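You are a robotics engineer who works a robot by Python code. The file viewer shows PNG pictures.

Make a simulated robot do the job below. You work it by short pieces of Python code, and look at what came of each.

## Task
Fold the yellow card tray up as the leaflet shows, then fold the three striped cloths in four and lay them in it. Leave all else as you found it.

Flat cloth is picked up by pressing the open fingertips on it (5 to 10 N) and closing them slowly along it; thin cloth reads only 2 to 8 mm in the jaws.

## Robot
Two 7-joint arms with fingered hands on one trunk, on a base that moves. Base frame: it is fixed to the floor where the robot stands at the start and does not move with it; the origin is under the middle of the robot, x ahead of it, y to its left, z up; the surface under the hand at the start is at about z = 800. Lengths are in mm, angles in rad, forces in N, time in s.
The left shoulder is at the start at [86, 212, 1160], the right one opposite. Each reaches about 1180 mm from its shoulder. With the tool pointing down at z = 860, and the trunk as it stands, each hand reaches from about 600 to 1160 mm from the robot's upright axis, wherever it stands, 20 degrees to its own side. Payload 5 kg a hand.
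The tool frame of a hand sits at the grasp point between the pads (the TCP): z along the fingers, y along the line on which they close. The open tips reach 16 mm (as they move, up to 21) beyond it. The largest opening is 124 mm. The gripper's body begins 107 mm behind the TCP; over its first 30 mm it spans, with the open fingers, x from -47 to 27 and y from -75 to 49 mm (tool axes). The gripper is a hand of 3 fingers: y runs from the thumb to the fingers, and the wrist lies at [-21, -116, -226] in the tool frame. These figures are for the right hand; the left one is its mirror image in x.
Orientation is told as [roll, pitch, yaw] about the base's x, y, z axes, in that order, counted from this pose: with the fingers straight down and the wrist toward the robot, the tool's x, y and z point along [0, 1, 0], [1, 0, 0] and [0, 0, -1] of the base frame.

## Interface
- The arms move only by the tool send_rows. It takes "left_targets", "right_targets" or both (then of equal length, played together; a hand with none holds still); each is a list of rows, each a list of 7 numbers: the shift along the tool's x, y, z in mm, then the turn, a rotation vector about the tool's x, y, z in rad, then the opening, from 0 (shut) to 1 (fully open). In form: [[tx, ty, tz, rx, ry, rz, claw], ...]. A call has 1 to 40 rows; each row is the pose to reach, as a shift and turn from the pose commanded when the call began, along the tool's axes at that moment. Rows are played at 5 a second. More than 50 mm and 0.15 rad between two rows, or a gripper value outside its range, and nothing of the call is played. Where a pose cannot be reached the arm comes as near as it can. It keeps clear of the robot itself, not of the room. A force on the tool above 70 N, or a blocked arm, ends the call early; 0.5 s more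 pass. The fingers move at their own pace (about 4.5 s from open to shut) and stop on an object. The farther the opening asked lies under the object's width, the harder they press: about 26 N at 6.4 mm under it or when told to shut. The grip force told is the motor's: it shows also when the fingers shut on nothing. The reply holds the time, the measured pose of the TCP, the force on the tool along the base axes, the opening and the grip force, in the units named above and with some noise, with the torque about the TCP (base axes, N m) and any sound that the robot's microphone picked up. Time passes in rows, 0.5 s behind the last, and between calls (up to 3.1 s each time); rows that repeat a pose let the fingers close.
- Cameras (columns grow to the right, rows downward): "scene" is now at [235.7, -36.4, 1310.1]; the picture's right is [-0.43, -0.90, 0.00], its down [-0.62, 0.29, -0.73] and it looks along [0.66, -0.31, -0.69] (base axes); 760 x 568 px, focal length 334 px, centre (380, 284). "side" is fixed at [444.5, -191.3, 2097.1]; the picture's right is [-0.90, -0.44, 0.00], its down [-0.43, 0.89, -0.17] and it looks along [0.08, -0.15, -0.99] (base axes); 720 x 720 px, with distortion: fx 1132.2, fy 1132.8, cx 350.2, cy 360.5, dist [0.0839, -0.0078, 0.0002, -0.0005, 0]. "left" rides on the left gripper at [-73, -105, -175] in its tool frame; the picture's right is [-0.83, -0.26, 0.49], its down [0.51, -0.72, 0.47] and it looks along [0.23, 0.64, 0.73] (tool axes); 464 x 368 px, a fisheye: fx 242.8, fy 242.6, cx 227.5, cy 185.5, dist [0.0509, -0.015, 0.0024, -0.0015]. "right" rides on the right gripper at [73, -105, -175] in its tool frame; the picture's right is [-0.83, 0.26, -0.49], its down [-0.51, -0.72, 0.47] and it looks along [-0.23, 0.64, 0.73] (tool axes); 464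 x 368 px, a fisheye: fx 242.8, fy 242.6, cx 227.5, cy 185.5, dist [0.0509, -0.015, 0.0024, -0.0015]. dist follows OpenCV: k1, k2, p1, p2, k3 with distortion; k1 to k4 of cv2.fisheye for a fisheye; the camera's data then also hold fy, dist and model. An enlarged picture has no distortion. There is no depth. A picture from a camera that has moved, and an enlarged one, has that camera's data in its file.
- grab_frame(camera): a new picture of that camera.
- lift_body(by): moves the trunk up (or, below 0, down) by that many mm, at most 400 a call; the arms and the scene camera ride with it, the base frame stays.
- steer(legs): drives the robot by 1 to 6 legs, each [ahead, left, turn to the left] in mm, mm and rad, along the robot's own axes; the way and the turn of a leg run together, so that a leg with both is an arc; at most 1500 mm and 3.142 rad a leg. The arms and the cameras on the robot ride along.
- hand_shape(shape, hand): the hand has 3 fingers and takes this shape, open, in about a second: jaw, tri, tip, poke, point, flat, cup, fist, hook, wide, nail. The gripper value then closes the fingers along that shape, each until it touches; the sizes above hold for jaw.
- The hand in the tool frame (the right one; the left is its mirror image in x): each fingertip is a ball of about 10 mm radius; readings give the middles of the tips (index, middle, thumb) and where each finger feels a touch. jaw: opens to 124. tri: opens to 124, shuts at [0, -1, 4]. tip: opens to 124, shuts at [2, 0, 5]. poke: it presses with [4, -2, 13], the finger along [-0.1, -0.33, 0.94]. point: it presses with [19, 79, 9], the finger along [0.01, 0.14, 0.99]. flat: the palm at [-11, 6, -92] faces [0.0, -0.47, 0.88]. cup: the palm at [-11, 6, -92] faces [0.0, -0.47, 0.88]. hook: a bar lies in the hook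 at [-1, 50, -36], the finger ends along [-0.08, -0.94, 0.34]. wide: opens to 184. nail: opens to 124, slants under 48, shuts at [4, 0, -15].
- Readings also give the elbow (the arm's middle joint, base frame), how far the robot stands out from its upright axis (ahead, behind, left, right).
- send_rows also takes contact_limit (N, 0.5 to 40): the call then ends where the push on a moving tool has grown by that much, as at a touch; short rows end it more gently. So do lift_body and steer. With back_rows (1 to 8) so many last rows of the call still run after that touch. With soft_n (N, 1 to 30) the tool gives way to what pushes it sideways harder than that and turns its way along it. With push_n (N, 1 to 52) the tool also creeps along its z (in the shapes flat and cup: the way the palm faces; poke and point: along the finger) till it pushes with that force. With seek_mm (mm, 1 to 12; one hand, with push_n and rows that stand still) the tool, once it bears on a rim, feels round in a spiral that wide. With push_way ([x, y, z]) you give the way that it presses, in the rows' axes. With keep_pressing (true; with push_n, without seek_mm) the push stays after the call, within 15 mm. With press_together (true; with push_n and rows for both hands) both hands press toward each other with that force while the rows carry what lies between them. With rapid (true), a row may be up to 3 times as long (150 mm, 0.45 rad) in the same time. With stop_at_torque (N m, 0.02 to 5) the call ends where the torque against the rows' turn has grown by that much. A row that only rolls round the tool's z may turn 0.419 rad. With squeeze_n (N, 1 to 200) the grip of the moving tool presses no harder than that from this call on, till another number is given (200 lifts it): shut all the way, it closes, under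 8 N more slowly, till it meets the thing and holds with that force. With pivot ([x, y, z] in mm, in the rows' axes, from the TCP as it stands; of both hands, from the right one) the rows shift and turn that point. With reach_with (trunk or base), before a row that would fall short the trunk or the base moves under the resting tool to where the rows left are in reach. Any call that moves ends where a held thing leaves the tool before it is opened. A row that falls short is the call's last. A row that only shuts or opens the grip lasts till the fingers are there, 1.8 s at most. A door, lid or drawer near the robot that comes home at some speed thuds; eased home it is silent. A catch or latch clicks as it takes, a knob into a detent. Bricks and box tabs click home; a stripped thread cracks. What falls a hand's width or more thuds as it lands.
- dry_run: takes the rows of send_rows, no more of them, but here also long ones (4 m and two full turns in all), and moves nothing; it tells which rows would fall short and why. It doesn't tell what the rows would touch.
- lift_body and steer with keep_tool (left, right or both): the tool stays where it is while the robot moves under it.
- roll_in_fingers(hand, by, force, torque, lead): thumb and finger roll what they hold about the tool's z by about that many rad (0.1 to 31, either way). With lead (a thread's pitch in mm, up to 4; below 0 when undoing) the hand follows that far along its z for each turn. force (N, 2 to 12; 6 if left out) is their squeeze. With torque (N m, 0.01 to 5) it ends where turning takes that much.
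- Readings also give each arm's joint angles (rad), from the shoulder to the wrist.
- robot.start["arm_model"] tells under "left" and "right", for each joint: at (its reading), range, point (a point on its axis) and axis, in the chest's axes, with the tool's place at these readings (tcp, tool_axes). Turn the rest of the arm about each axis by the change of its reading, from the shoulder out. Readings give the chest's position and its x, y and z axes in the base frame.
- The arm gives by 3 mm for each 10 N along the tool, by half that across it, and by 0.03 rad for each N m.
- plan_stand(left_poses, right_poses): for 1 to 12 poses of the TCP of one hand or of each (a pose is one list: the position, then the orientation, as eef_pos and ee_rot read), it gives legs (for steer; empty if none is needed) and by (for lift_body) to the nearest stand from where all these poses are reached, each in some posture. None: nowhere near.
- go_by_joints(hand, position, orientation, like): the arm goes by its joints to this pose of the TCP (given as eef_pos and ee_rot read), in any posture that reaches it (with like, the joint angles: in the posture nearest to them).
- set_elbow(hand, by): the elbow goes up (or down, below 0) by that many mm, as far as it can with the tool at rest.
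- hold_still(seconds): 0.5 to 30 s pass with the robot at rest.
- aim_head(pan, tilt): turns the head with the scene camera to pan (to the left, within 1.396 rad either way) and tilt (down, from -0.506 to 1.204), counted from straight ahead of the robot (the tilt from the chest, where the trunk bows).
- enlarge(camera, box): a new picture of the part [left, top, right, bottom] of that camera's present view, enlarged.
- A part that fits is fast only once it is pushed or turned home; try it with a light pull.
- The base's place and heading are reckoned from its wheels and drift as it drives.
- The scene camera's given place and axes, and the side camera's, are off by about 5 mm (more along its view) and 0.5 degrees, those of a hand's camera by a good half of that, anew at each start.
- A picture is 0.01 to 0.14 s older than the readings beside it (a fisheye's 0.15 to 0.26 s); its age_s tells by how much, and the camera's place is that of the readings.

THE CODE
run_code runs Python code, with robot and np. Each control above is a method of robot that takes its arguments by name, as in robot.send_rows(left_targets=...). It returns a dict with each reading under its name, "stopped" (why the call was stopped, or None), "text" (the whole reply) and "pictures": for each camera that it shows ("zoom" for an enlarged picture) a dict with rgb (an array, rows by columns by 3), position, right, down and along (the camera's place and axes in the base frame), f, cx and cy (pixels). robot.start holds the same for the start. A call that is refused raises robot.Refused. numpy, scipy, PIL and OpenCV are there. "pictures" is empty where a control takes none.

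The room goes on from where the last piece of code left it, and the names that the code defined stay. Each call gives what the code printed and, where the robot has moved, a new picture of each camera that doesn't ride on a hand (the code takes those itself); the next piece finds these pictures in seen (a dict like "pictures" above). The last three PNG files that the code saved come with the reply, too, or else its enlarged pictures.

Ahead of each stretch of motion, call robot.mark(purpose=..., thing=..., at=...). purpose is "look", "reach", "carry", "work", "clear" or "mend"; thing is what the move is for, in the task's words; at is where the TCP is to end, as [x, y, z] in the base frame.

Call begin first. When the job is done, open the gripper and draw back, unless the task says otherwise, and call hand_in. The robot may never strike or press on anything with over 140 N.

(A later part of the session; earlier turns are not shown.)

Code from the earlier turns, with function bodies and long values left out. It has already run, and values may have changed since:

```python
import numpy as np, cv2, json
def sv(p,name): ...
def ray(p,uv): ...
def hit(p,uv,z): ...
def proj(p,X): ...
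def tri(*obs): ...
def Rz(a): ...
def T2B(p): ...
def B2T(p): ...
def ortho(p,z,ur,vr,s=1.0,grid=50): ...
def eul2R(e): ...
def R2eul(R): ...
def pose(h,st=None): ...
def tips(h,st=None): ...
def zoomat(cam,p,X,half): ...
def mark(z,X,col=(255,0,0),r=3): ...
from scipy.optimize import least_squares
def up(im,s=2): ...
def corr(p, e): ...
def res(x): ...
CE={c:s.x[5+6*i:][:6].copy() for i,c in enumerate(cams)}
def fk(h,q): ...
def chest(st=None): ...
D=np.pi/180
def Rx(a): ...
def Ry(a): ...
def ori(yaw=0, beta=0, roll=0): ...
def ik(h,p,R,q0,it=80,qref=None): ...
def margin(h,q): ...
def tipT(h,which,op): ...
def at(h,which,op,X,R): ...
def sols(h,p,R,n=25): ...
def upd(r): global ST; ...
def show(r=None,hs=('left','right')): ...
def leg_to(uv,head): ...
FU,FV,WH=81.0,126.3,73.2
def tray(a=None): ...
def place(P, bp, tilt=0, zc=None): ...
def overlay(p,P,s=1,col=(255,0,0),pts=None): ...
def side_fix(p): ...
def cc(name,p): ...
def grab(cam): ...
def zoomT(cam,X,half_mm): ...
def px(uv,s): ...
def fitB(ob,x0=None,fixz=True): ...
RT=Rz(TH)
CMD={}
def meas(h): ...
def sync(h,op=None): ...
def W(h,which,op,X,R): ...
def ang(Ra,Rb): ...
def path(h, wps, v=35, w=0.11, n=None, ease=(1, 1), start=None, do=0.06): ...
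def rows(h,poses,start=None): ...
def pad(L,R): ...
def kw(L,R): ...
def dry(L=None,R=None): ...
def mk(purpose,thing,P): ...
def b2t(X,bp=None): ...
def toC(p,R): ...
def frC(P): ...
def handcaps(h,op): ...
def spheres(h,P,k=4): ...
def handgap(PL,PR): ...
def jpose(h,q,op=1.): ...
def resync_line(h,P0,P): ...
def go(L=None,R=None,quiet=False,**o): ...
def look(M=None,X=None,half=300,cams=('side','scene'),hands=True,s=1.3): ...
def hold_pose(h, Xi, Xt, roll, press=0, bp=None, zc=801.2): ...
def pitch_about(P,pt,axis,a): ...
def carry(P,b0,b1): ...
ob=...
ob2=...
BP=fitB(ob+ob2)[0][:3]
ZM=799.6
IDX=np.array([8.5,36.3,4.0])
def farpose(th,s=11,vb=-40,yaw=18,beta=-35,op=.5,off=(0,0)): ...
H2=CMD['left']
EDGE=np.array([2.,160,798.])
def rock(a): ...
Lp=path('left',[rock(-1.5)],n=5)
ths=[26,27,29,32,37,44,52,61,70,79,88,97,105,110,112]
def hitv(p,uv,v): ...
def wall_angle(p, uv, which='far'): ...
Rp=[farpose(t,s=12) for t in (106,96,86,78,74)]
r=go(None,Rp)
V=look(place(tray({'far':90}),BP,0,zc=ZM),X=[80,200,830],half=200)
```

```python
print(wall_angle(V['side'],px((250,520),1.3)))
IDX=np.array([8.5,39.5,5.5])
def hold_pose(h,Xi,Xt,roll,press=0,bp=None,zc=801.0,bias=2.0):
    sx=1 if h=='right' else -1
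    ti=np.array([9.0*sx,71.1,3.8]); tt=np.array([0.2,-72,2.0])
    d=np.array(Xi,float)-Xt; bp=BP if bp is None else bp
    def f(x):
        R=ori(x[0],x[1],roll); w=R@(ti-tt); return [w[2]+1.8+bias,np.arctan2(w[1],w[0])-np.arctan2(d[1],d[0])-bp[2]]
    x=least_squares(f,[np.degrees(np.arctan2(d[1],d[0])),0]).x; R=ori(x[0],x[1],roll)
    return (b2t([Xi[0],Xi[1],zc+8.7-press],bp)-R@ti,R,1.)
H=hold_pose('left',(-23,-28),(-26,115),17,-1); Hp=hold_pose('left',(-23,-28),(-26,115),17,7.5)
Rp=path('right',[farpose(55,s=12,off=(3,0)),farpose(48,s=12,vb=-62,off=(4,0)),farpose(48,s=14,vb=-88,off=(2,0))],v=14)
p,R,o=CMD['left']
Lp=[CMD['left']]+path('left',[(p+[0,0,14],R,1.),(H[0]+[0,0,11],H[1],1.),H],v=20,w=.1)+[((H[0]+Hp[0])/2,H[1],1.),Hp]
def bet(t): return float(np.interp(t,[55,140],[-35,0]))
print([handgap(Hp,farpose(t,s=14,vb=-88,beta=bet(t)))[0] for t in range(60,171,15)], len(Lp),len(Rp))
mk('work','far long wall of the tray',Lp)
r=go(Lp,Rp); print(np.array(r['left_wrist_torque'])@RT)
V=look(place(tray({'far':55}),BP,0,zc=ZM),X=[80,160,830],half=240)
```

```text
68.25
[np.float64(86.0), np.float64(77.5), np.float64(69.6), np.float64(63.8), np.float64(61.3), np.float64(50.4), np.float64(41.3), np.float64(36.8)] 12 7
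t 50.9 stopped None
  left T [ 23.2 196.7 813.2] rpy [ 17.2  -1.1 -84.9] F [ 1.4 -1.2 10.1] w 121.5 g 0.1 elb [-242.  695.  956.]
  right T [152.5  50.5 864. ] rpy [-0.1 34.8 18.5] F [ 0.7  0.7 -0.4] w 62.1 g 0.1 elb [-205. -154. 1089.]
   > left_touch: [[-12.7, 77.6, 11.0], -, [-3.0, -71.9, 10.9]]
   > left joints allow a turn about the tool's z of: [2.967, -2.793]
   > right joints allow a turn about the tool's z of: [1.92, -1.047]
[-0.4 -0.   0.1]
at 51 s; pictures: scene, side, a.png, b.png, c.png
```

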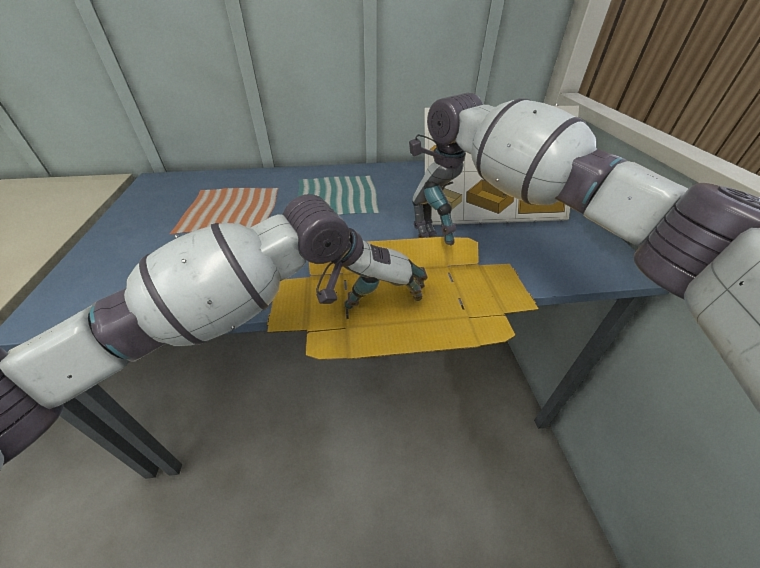

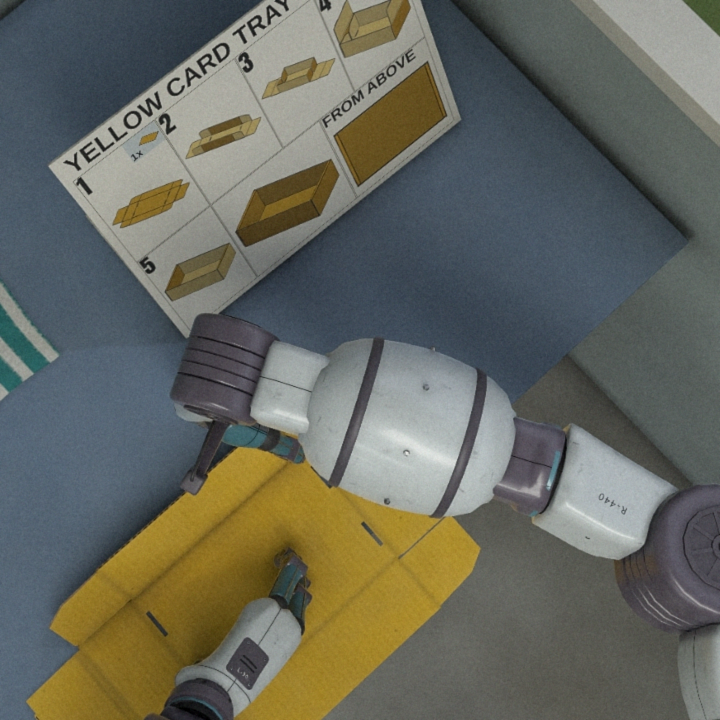

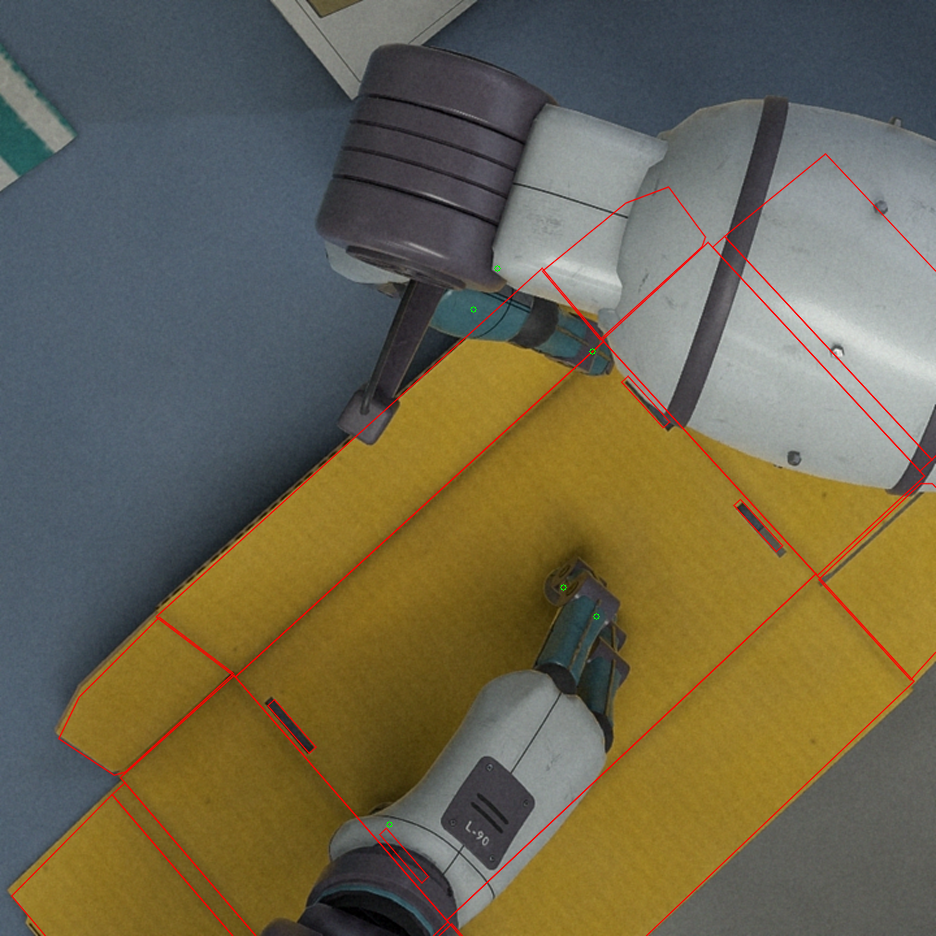

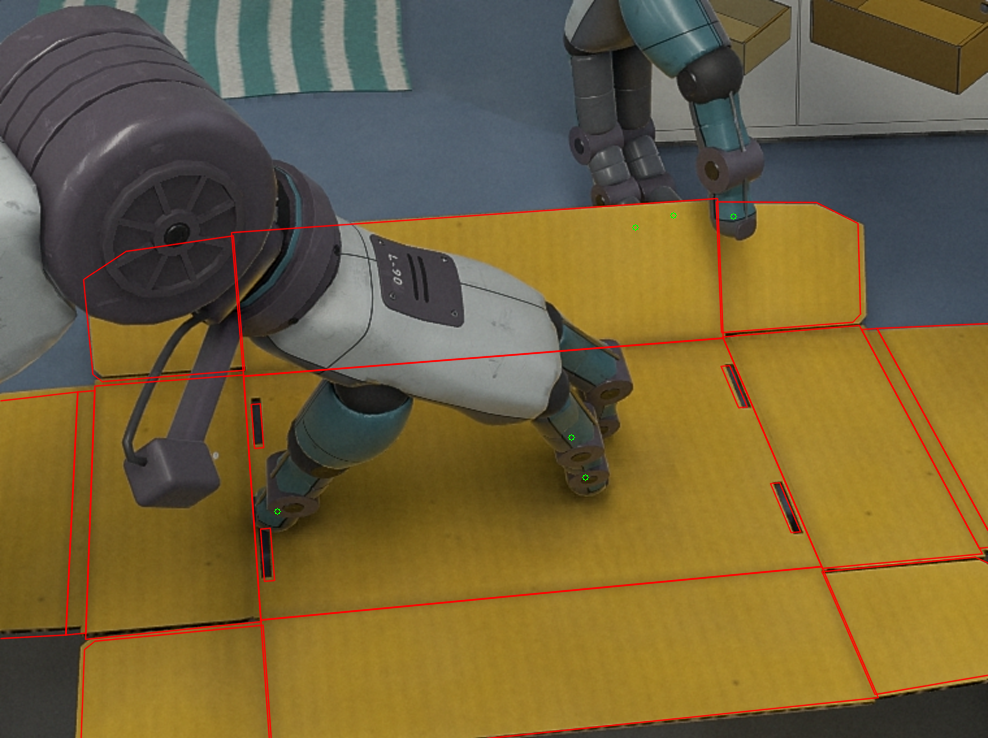

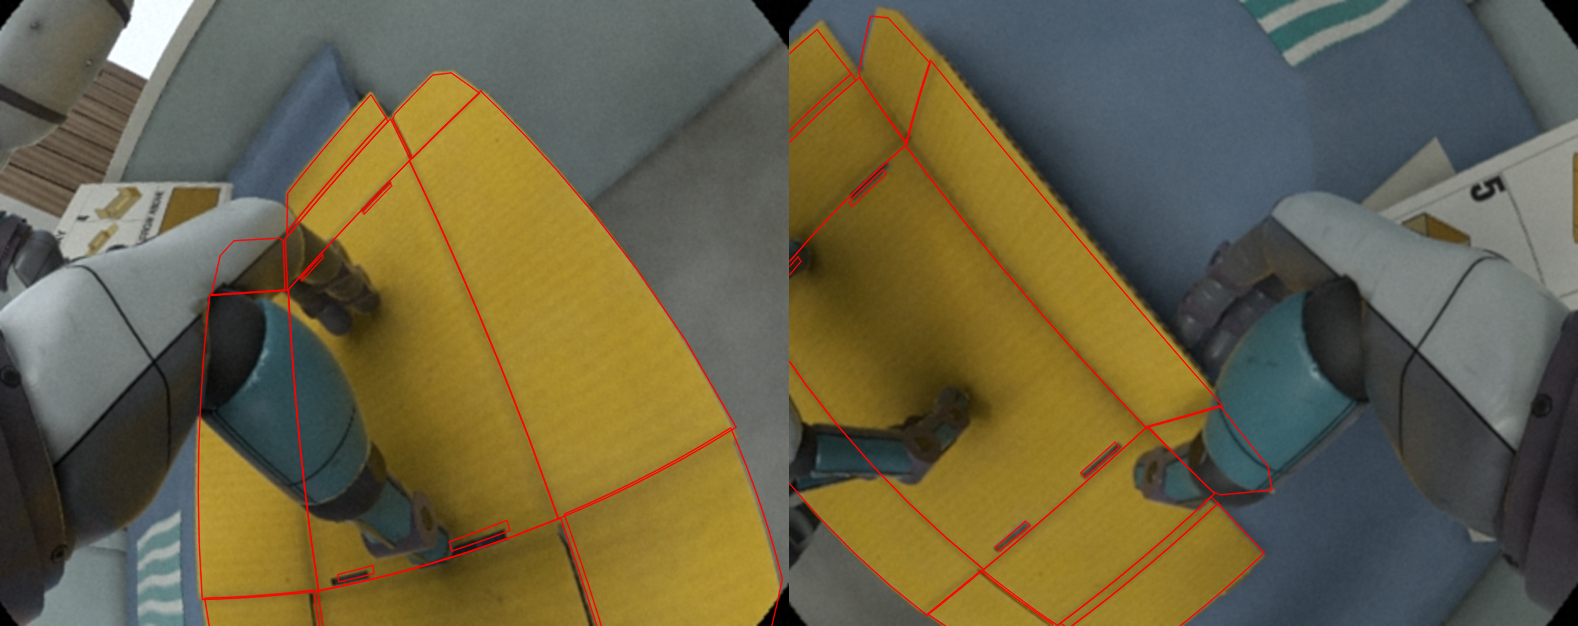

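```python
def cc(name,p): return side_fix(p) if name=='side' else corr(p,CE[name])
Hp=CMD['left']; Lp=[(Hp[0]-[0,0,1.5],Hp[1],1.),(Hp[0]-[0,0,3],Hp[1],1.)]
ths=[52,58,67,77,88,99,110,120,130,139,146,150,151]
Rp=[farpose(t,s=15,vb=-88,beta=bet(t)) for t in ths]
mk('work','far long wall of the tray',Rp)
r=go(Lp,Rp); print(r['right_fingertips'])
V=look(place(tray({'far':151}),BP,0,zc=ZM),X=[80,160,830],half=240)
```

```text
t 54.0 stopped None
  left T [ 21.8 195.7 813.9] rpy [ 17.2  -1.6 -85.3] F [-2.6 -2.4 17. ] w 114.5 g 0.0 elb [-242.  696.  954.]
  right T [ 46.8  46.6 848.3] rpy [ 0.1 -1.2 18.1] F [7.  0.2 7.3] w 63.2 g 0.1 elb [-373. -324. 1052.]
   > left_touch: [[-11.4, 69.0, 11.8], -, [-1.8, -73.2, 11.6]]
   > right_touch: [[11.0, 40.9, 11.5], -, -]
   > left joints allow a turn about the tool's z of: [2.793, -2.443]
   > right joints allow a turn about the tool's z of: [2.269, -3.491]
[[7.2, 43.6, 5.4], [-15.1, 40.1, 4.3], [0.0, -41.7, 4.2]]
at 58 s; pictures: scene, side, a.png, b.png, c.png
```

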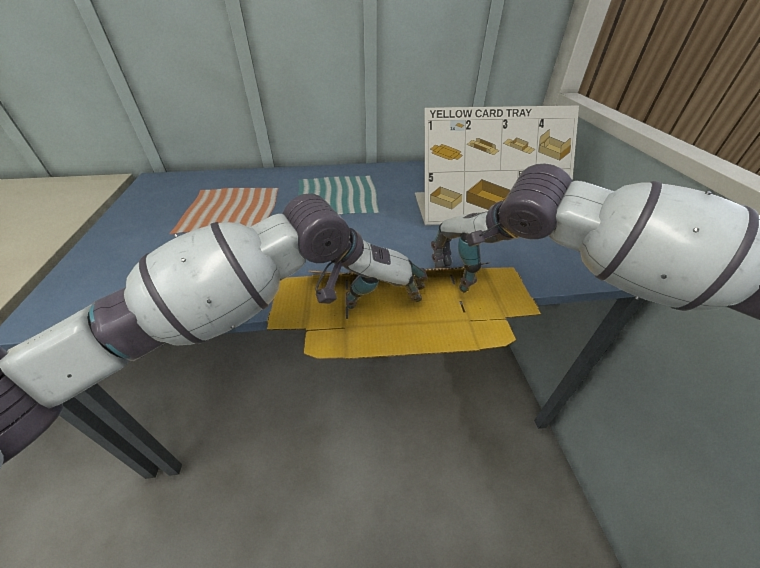

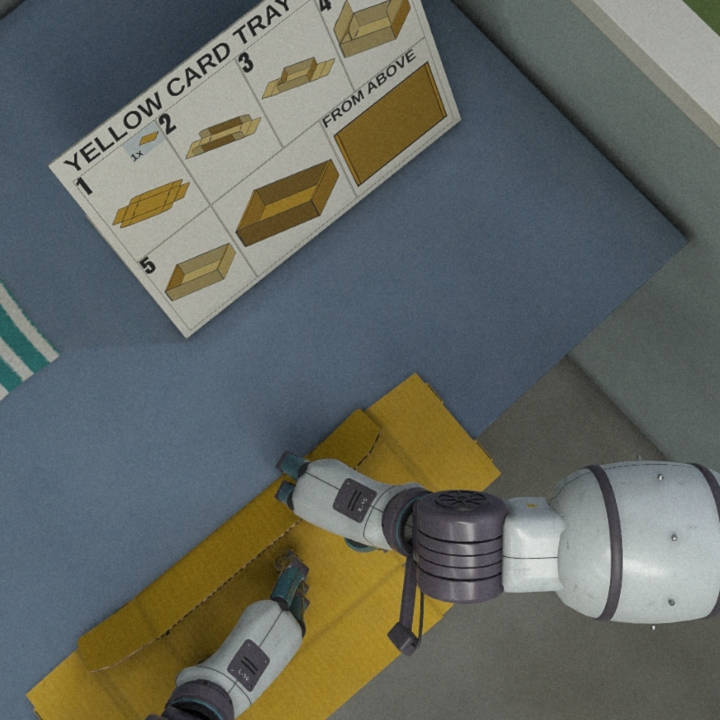

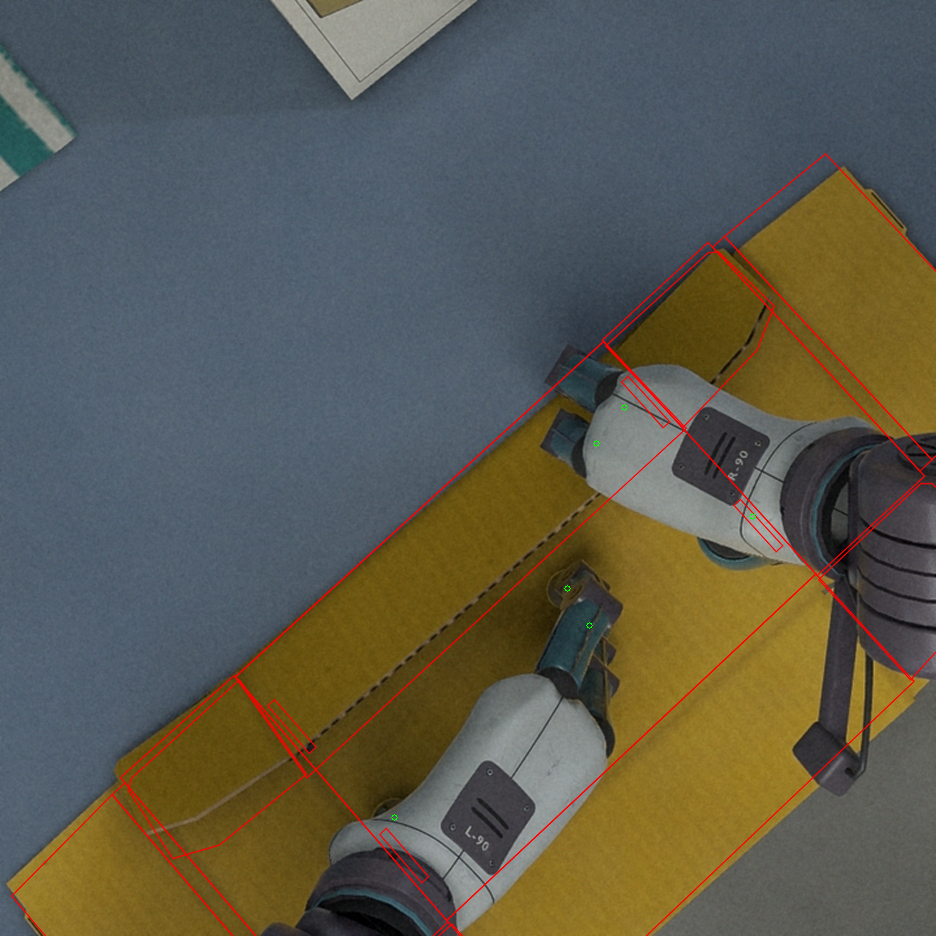

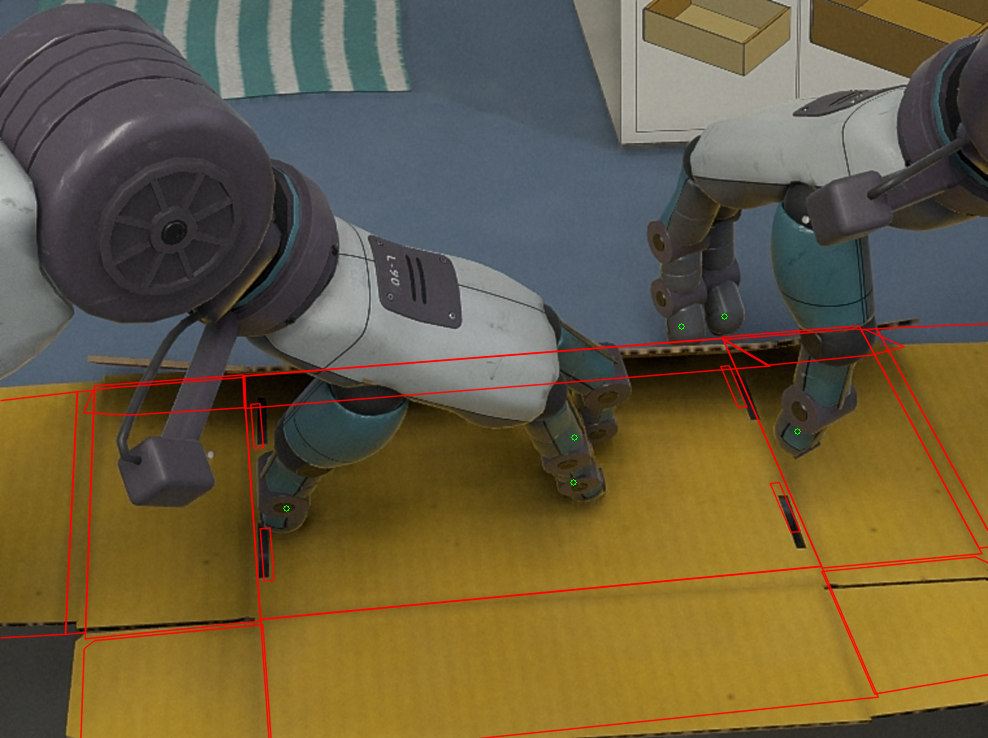

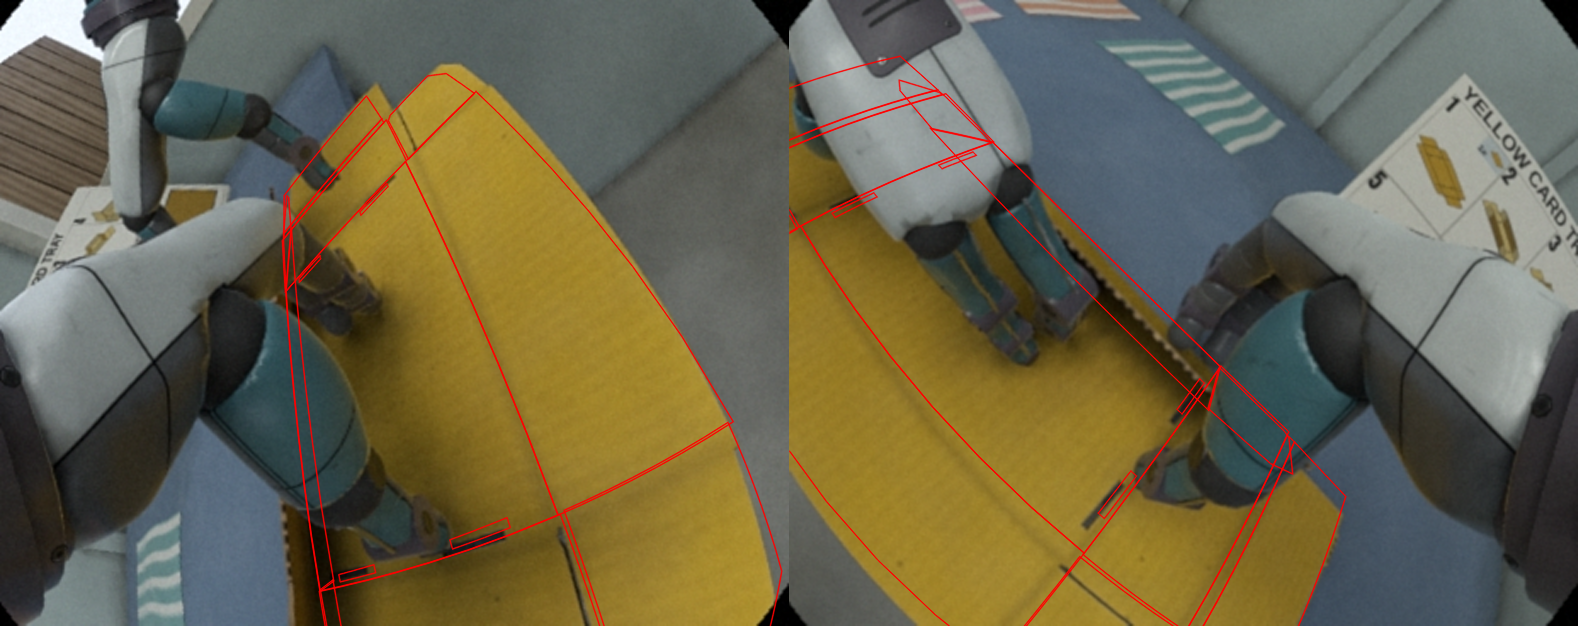

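```python
g=robot.grab_frame(camera='side'); print(g.keys())
if 'right_ft_force' in g: show(g)
ob=[(V['side'],k,px(uv,1.3)) for k,uv in {'L inner far':(8,885),'R inner far':(844,167),'R floor near':(830,591)}.items()]
ob2=[(V['scene'],k,px(uv,1.3)) for k,uv in {'R floor near':(826,587),'L floor near':(254,619),'R near wall top':(869,718)}.items()]
with np.printoptions(precision=3): print(fitB(ob),fitB(ob2))
BP=fitB(ob+ob2)[0][:3]; print(wall_angle(V['side'],px((450,617),1.3)),wall_angle(V['scene'],px((680,349),1.3)))
```

```text
dict_keys(['stopped', 'text', 'taken', 'pictures'])
(array([ 39.684, 153.943,  -0.022, 803.   ]), np.float64(0.9062124312970181)) (array([ 37.609, 153.881,  -0.044, 803.   ]), np.float64(0.4676006160268098))
133.25 138.0
at 60 s; pictures: none, as the robot has not moved
```

```python
p,R,o=CMD['right']
Rp=[(p+np.array([-1.6,0,-2.4])*i,R,o) for i in range(1,6)]
mk('work','far long wall of the tray',Rp)
r=go(None,Rp,contact_limit=10); print(r['right_fingertips'])
V=look(place(tray({'far':148}),BP,0,zc=ZM),X=[80,160,830],half=240)
```

```text
t 61.9 stopped stopped in row 5 (right hand): the force on the tool changed by as much as was asked; the commanded pose now lies on the row's line, as far along as the tool got
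  left T [ 23.2 197.1 814.2] rpy [ 17.4  -1.  -85.6] F [-1.2  0.9  4.6] w 109.9 g 0.0 elb [-241.  695.  955.]
  right T [ 43.5  45.9 846.9] rpy [ 0.2 -2.7 17.9] F [ 4.  -1.4  4.2] w 61.5 g 0.1 elb [-381. -329. 1050.]
   > left_touch: [[-14.4, 74.0, 11.1], -, [-4.1, -75.7, 11.6]]
   > right_touch: [[12.0, 36.7, 12.1], -, -]
   > right joints allow a turn about the tool's z of: [2.269, -3.491]
   > stopped in row 5 (right hand): the force on the tool changed by as much as was asked; the commanded pose now lies on the row's line, as far along as the tool got
[[9.1, 39.4, 5.2], [-15.1, 40.1, 4.3], [0.0, -41.7, 4.2]]
at 66 s; pictures: scene, side, a.png, b.png, c.png
```

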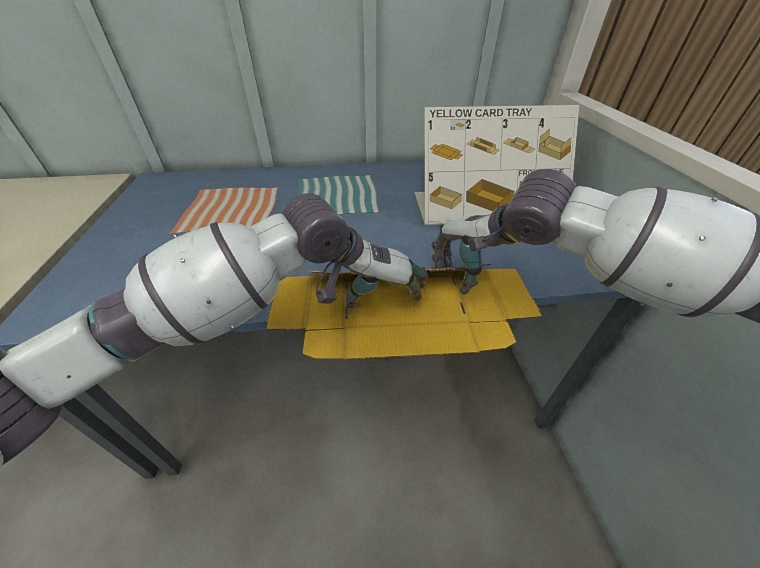

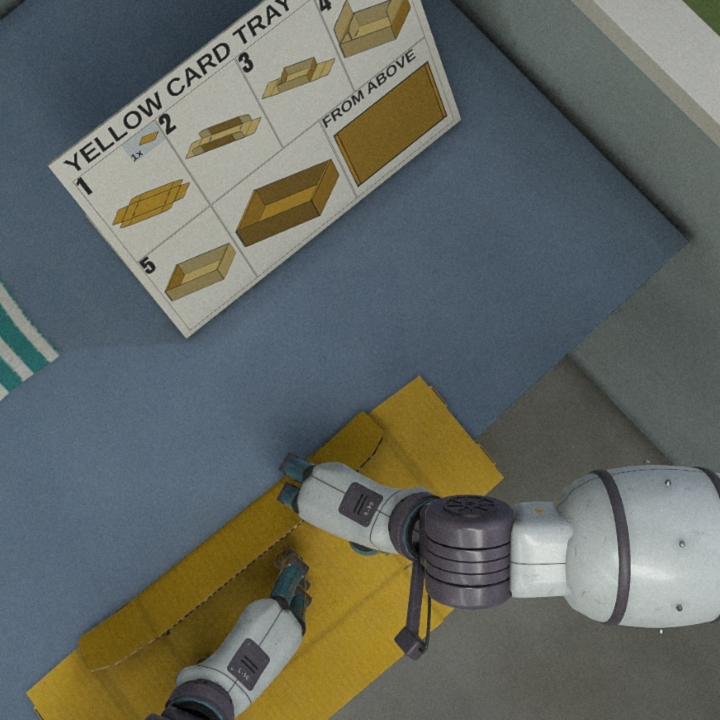

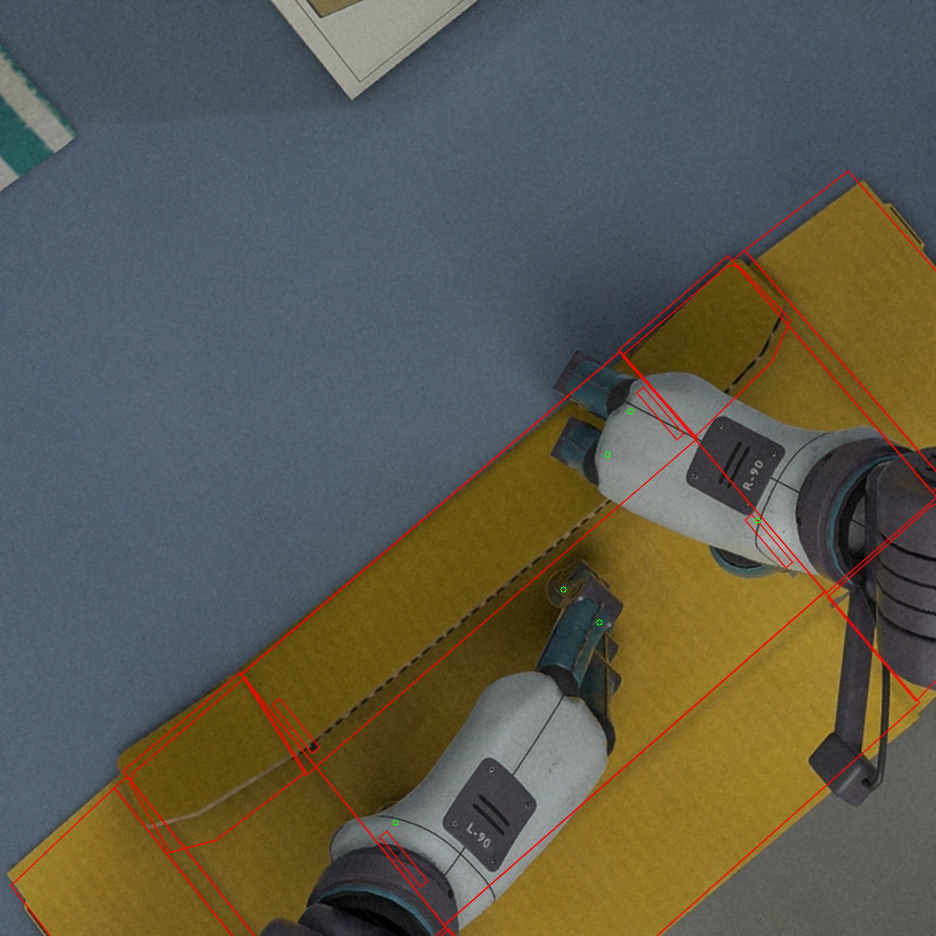

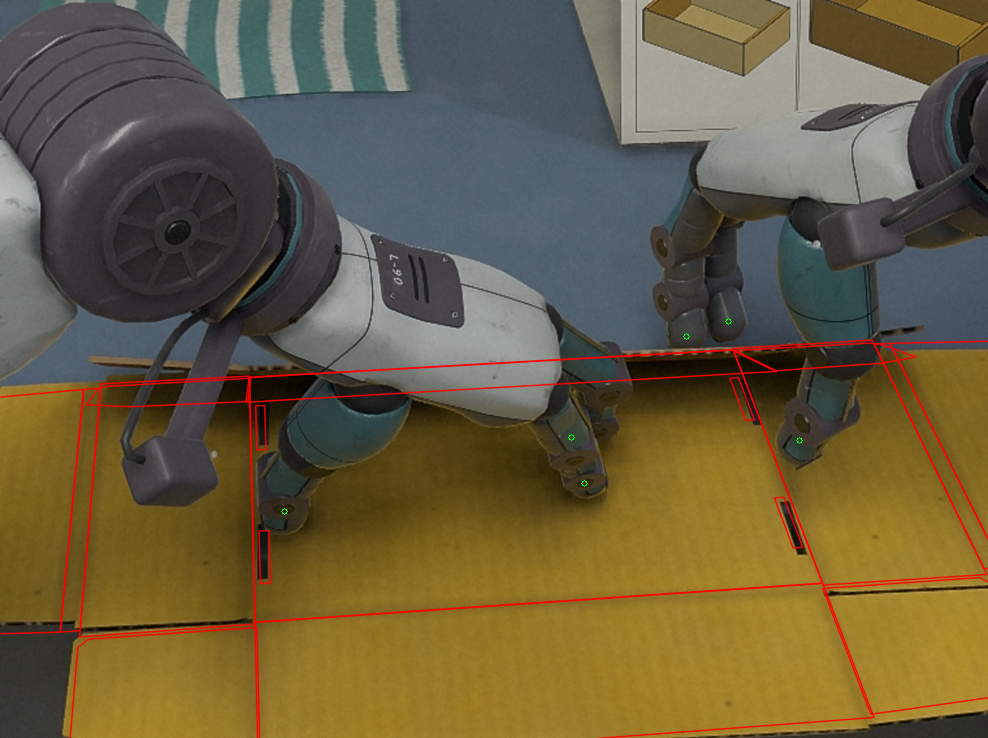

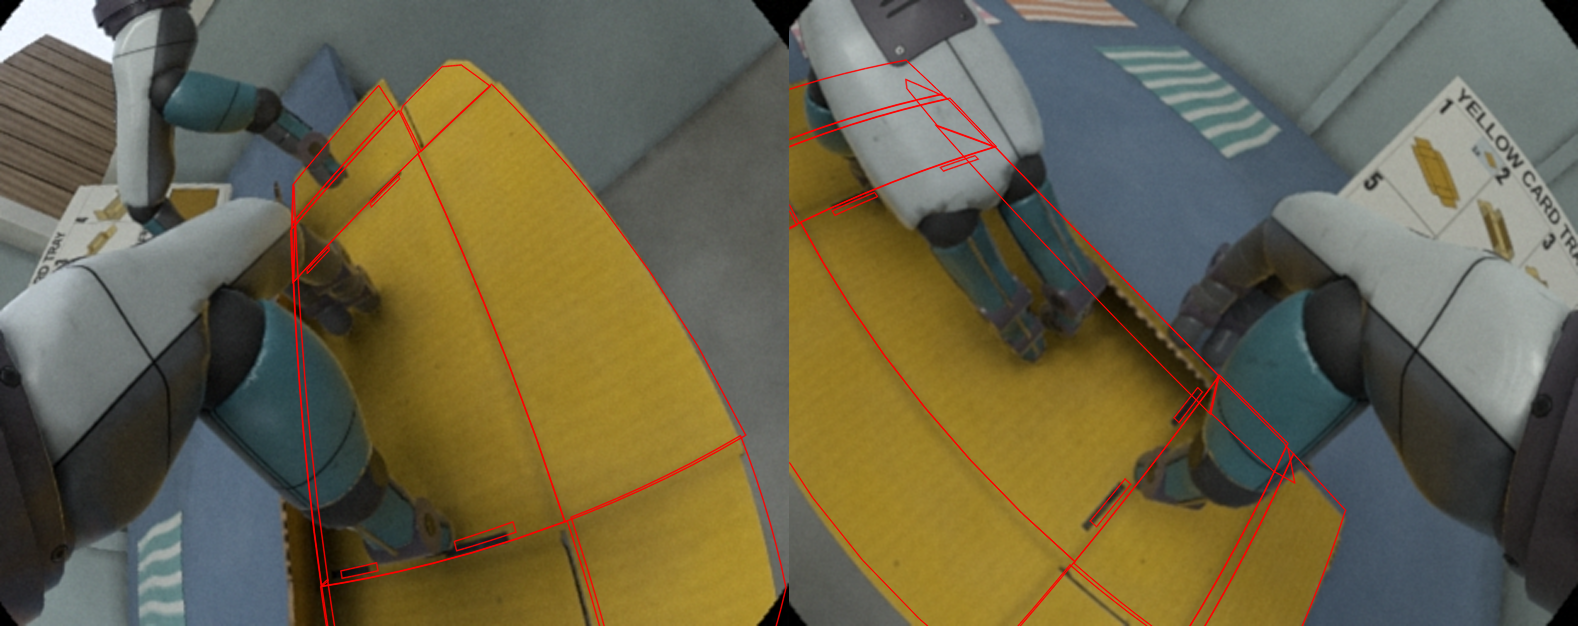

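```python
ob=[(V['side'],k,px(uv,1.3)) for k,uv in {'L inner far':(8,875),'R inner far':(864,181),'R floor near':(836,600)}.items()]
ob2=[(V['scene'],k,px(uv,1.3)) for k,uv in {'R floor near':(828,594),'L floor near':(253,620),'R near wall top':(871,727)}.items()]
with np.printoptions(precision=3): print(fitB(ob),fitB(ob2))
BP=fitB(ob+ob2)[0][:3]
sync('left'); sync('right')
def nearpose(th,s=15,vb=88,yaw=0,op=.3,off=(0,0),beta=None):
    beta=float(np.interp(th,[40,125],[55,10])) if beta is None else beta
    t=th*D; w=np.array([-np.cos(t),np.sin(t)]); nout=np.array([-np.sin(t),-np.cos(t)]); E=np.array([-FU,ZM])+WH*w+1.5*nout
    a=max(th,85-beta)*D; d=np.array([-np.cos(a),np.sin(a)]); n=np.array([-np.sin(a),-np.cos(a)])
    X=E-s*d+9.8*n+off
    return W('left','thumb',op,b2t([X[0],vb,X[1]]),ori(yaw+BP[2]/D,beta))
HR=hold_pose('right',(32,25),(26,-118),-17,-2); HRp=hold_pose('right',(32,25),(26,-118),-17,9)
print(R2eul(HR[1])/D,[handgap(nearpose(t),HRp)[0] for t in range(0,140,15)])
Re=[farpose(t,s=20,vb=-88,beta=b) for t,b in((128,-2),(116,-5),(102,-8),(88,-10),(76,-10))]
p,R,o=Re[-1]
Rp=Re+path('right',[(p+[2,0,40],ori(24,-8),.62),(HR[0]+[18,-28,115],ori(55,0,-8),.88),(HR[0]+[0,0,45],HR[1],1.),HR],start=Re[-1],v=26,ease=(0,1))
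Rp+=[((HR[0]+HRp[0])/2,HR[1],1.),HRp]
p,R,o=CMD['left']; N0=nearpose(0,off=(-34,22)); N1=nearpose(0,off=(-26,-8)); N2=nearpose(0,off=(0,-6))
Lp=[CMD['left']]*3+path('left',[(p+[-5,5,22],R,.95),(np.array([-45,245,880.]),ori(-48,22,8),.62),N0,N1],v=30,n=len(Rp)-3)
print(len(Lp),len(Rp),[handgap(a,b)[0] for a,b in zip(Lp,Rp)])
dry(Lp,Rp); dry(Lp+[N2]+[nearpose(t) for t in range(10,140,10)]);
def traygap(h,P,M,skip=()):
    X,r,N=spheres(h,P,6); best=(1e9,)
    for k,Q in M.items():
        if 'slot' in k or k in skip: continue
        e1=(Q[1]-Q[0])/np.linalg.norm(Q[1]-Q[0]); n=np.cross(e1,Q[2]-Q[1]); n/=np.linalg.norm(n); e2=np.cross(n,e1)
        poly=np.stack([(Q-Q[0])@e1,(Q-Q[0])@e2],1).astype(np.float32)
        for x,rr,nm in zip(X,r,N):
            d=x-Q[0]; o=max(0,-cv2.pointPolygonTest(poly,(float(d@e1),float(d@e2)),True)); g=np.hypot(o,d@n)-rr-1.5
            if g<best[0]: best=(round(float(g),1),nm,k)
    return best
M=place(tray({'far':80}),BP,zc=ZM)
print([traygap('right',P,M) for P in Rp[4:]]); print([traygap('left',P,M) for P in Lp[3:]])
```

```text
(array([ 36.145, 152.849,  -0.049, 803.   ]), np.float64(1.088578570328316)) (array([ 35.268, 152.867,  -0.057, 803.   ]), np.float64(0.1522249196277947))
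[-17.   -0.2  81.5] [np.float64(124.1), np.float64(119.6), np.float64(109.7), np.float64(100.7), np.float64(88.9), np.float64(77.9), np.float64(69.1), np.float64(58.6), np.float64(44.2), np.float64(34.8)]
22 22 [np.float64(49.7), np.float64(57.7), np.float64(62.7), np.float64(67.4), np.float64(76.2), np.float64(92.2), np.float64(109.9), np.float64(124.2), np.float64(130.3), np.float64(132.1), np.float64(131.7), np.float64(130.1), np.float64(131.5), np.float64(132.2), np.float64(131.8), np.float64(132.7), np.float64(135.7), np.float64(143.3), np.float64(147.3), np.float64(150.0), np.float64(150.5), np.float64(148.4)]
dry: every row is in reach
left fingertips at the last pose, as now bent (base frame): [[431.0, -21.0, 848.0], [444.0, -1.0, 854.0], [362.0, 21.0, 742.0]]
right fingertips at the last pose, as now bent (base frame): [[524.0, -161.0, 795.0], [544.0, -173.0, 802.0], [489.0, -235.0, 800.0]]
dry: every row is in reach
left fingertips at the last pose, as now bent (base frame): [[572.0, -89.0, 864.0], [589.0, -72.0, 866.0], [457.0, -26.0, 846.0]]
[(1.0, 'index', 'far'), (2.5, 'index', 'far'), (8.3, 'index', 'far'), (15.6, 'index', 'far'), (22.7, 'index', 'far'), (29.5, 'index', 'far'), (35.7, 'index', 'far'), (41.0, 'index', 'far'), (44.3, 'index', 'far'), (38.8, 'middle', 'far'), (29.2, 'middle', 'far'), (23.3, 'middle', 'far'), (24.0, 'middle', 'far'), (21.0, 'middle', 'far'), (10.8, 'index', 'floor'), (-0.1, 'index', 'floor'), (-5.6, 'index', 'floor'), (-11.1, 'index', 'floor')]
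[(8.6, 'index', 'floor'), (21.9, 'index', 'floor'), (31.0, 'thumb', 'floor'), (36.8, 'thumb', 'floor'), (40.5, 'thumb', 'floor'), (42.6, 'thumb', 'L'), (43.4, 'thumb', 'near'), (43.2, 'thumb', 'near'), (41.8, 'thumb', 'near'), (38.9, 'thumb', 'near'), (34.8, 'thumb', 'near'), (29.9, 'thumb', 'near'), (24.6, 'thumb', 'near'), (20.2, 'thumb', 'near'), (16.8, 'thumb', 'near'), (13.8, 'thumb', 'near'), (11.4, 'thumb', 'near'), (10.9, 'thumb', 'near'), (7.6, 'index', 'near')]
at 68 s; pictures: scene, side
```

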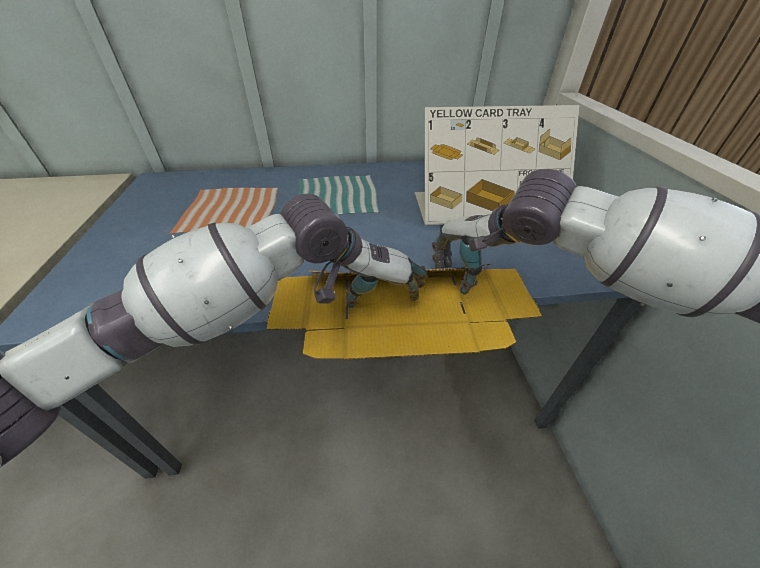

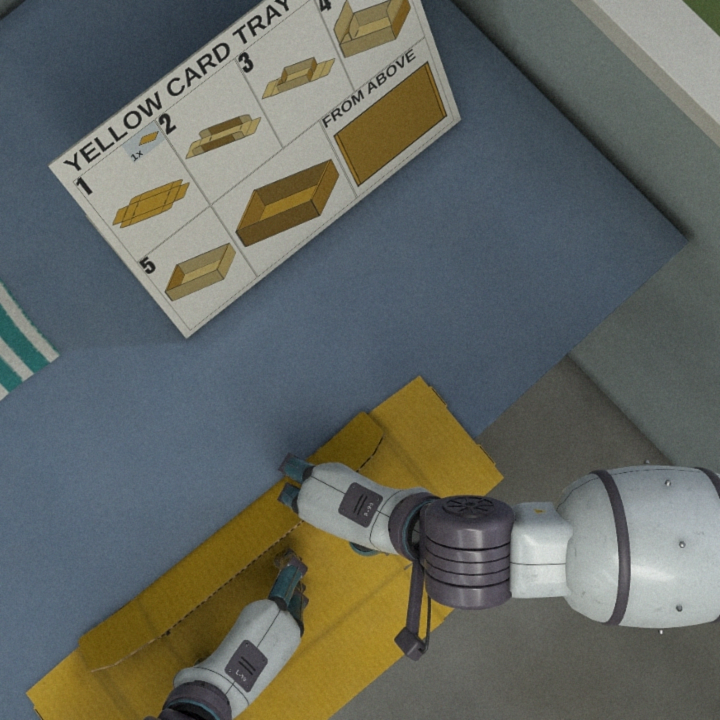

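```python
N0=nearpose(0,op=.4,off=(-34,22)); N1=nearpose(0,op=.4,off=(-24,-7))
p,R,o=CMD['left']
Lp=[CMD['left']]*3+path('left',[(p+[-5,5,22],R,.95),(np.array([-45,245,880.]),ori(-48,22,8),.66),N0,N1],v=30,n=len(Rp)-3)
print(min(traygap('left',P,M)[0] for P in Lp[5:]))
mk('reach','near long wall of the tray',Lp)
r=go(Lp,Rp); print(r['left_fingertips'],r['right_fingertips'],np.array(r['right_wrist_torque'])@RT,r['left_joint angles'],r['right_joint angles'])
V=look(place(tray({'far':80}),BP,0,zc=ZM),X=[30,160,830],half=280)
```

```text
9.8
t 74.4 stopped None
  left T [-114.2  247.8  804.7] rpy [  0.1 -54.9  -2.7] F [ 0.1 -0.3 -0.7] w 49.9 g 0.1 elb [-560.  657.  715.]
  right T [ 64.4 105.5 812.3] rpy [-16.4  -0.8  81.9] F [-2.2 -4.3 18.6] w 123.8 g 0.0 elb [-337. -286. 1015.]
   > right_touch: [[12.5, 74.6, 9.5], -, [1.6, -73.0, 10.2]]
   > left joints allow a turn about the tool's z of: [5.411, -1.047]
   > right joints allow a turn about the tool's z of: [2.443, -2.618]
[[-8.1, 34.4, 5.1], [15.8, 35.3, 5.5], [0.4, -36.4, 4.1]] [[8.4, 70.8, 4.0], [-15.7, 71.3, 4.5], [-0.1, -73.1, 1.5]] [ 0.5 -0.1  0. ] [0.668, 0.41, -0.974, 2.241, -1.077, -1.096, 1.178] [1.62, 0.908, -1.14, 1.744, 1.518, -0.962, -0.834]
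at 74 s; pictures: scene, side, a.png, b.png, c.png
```

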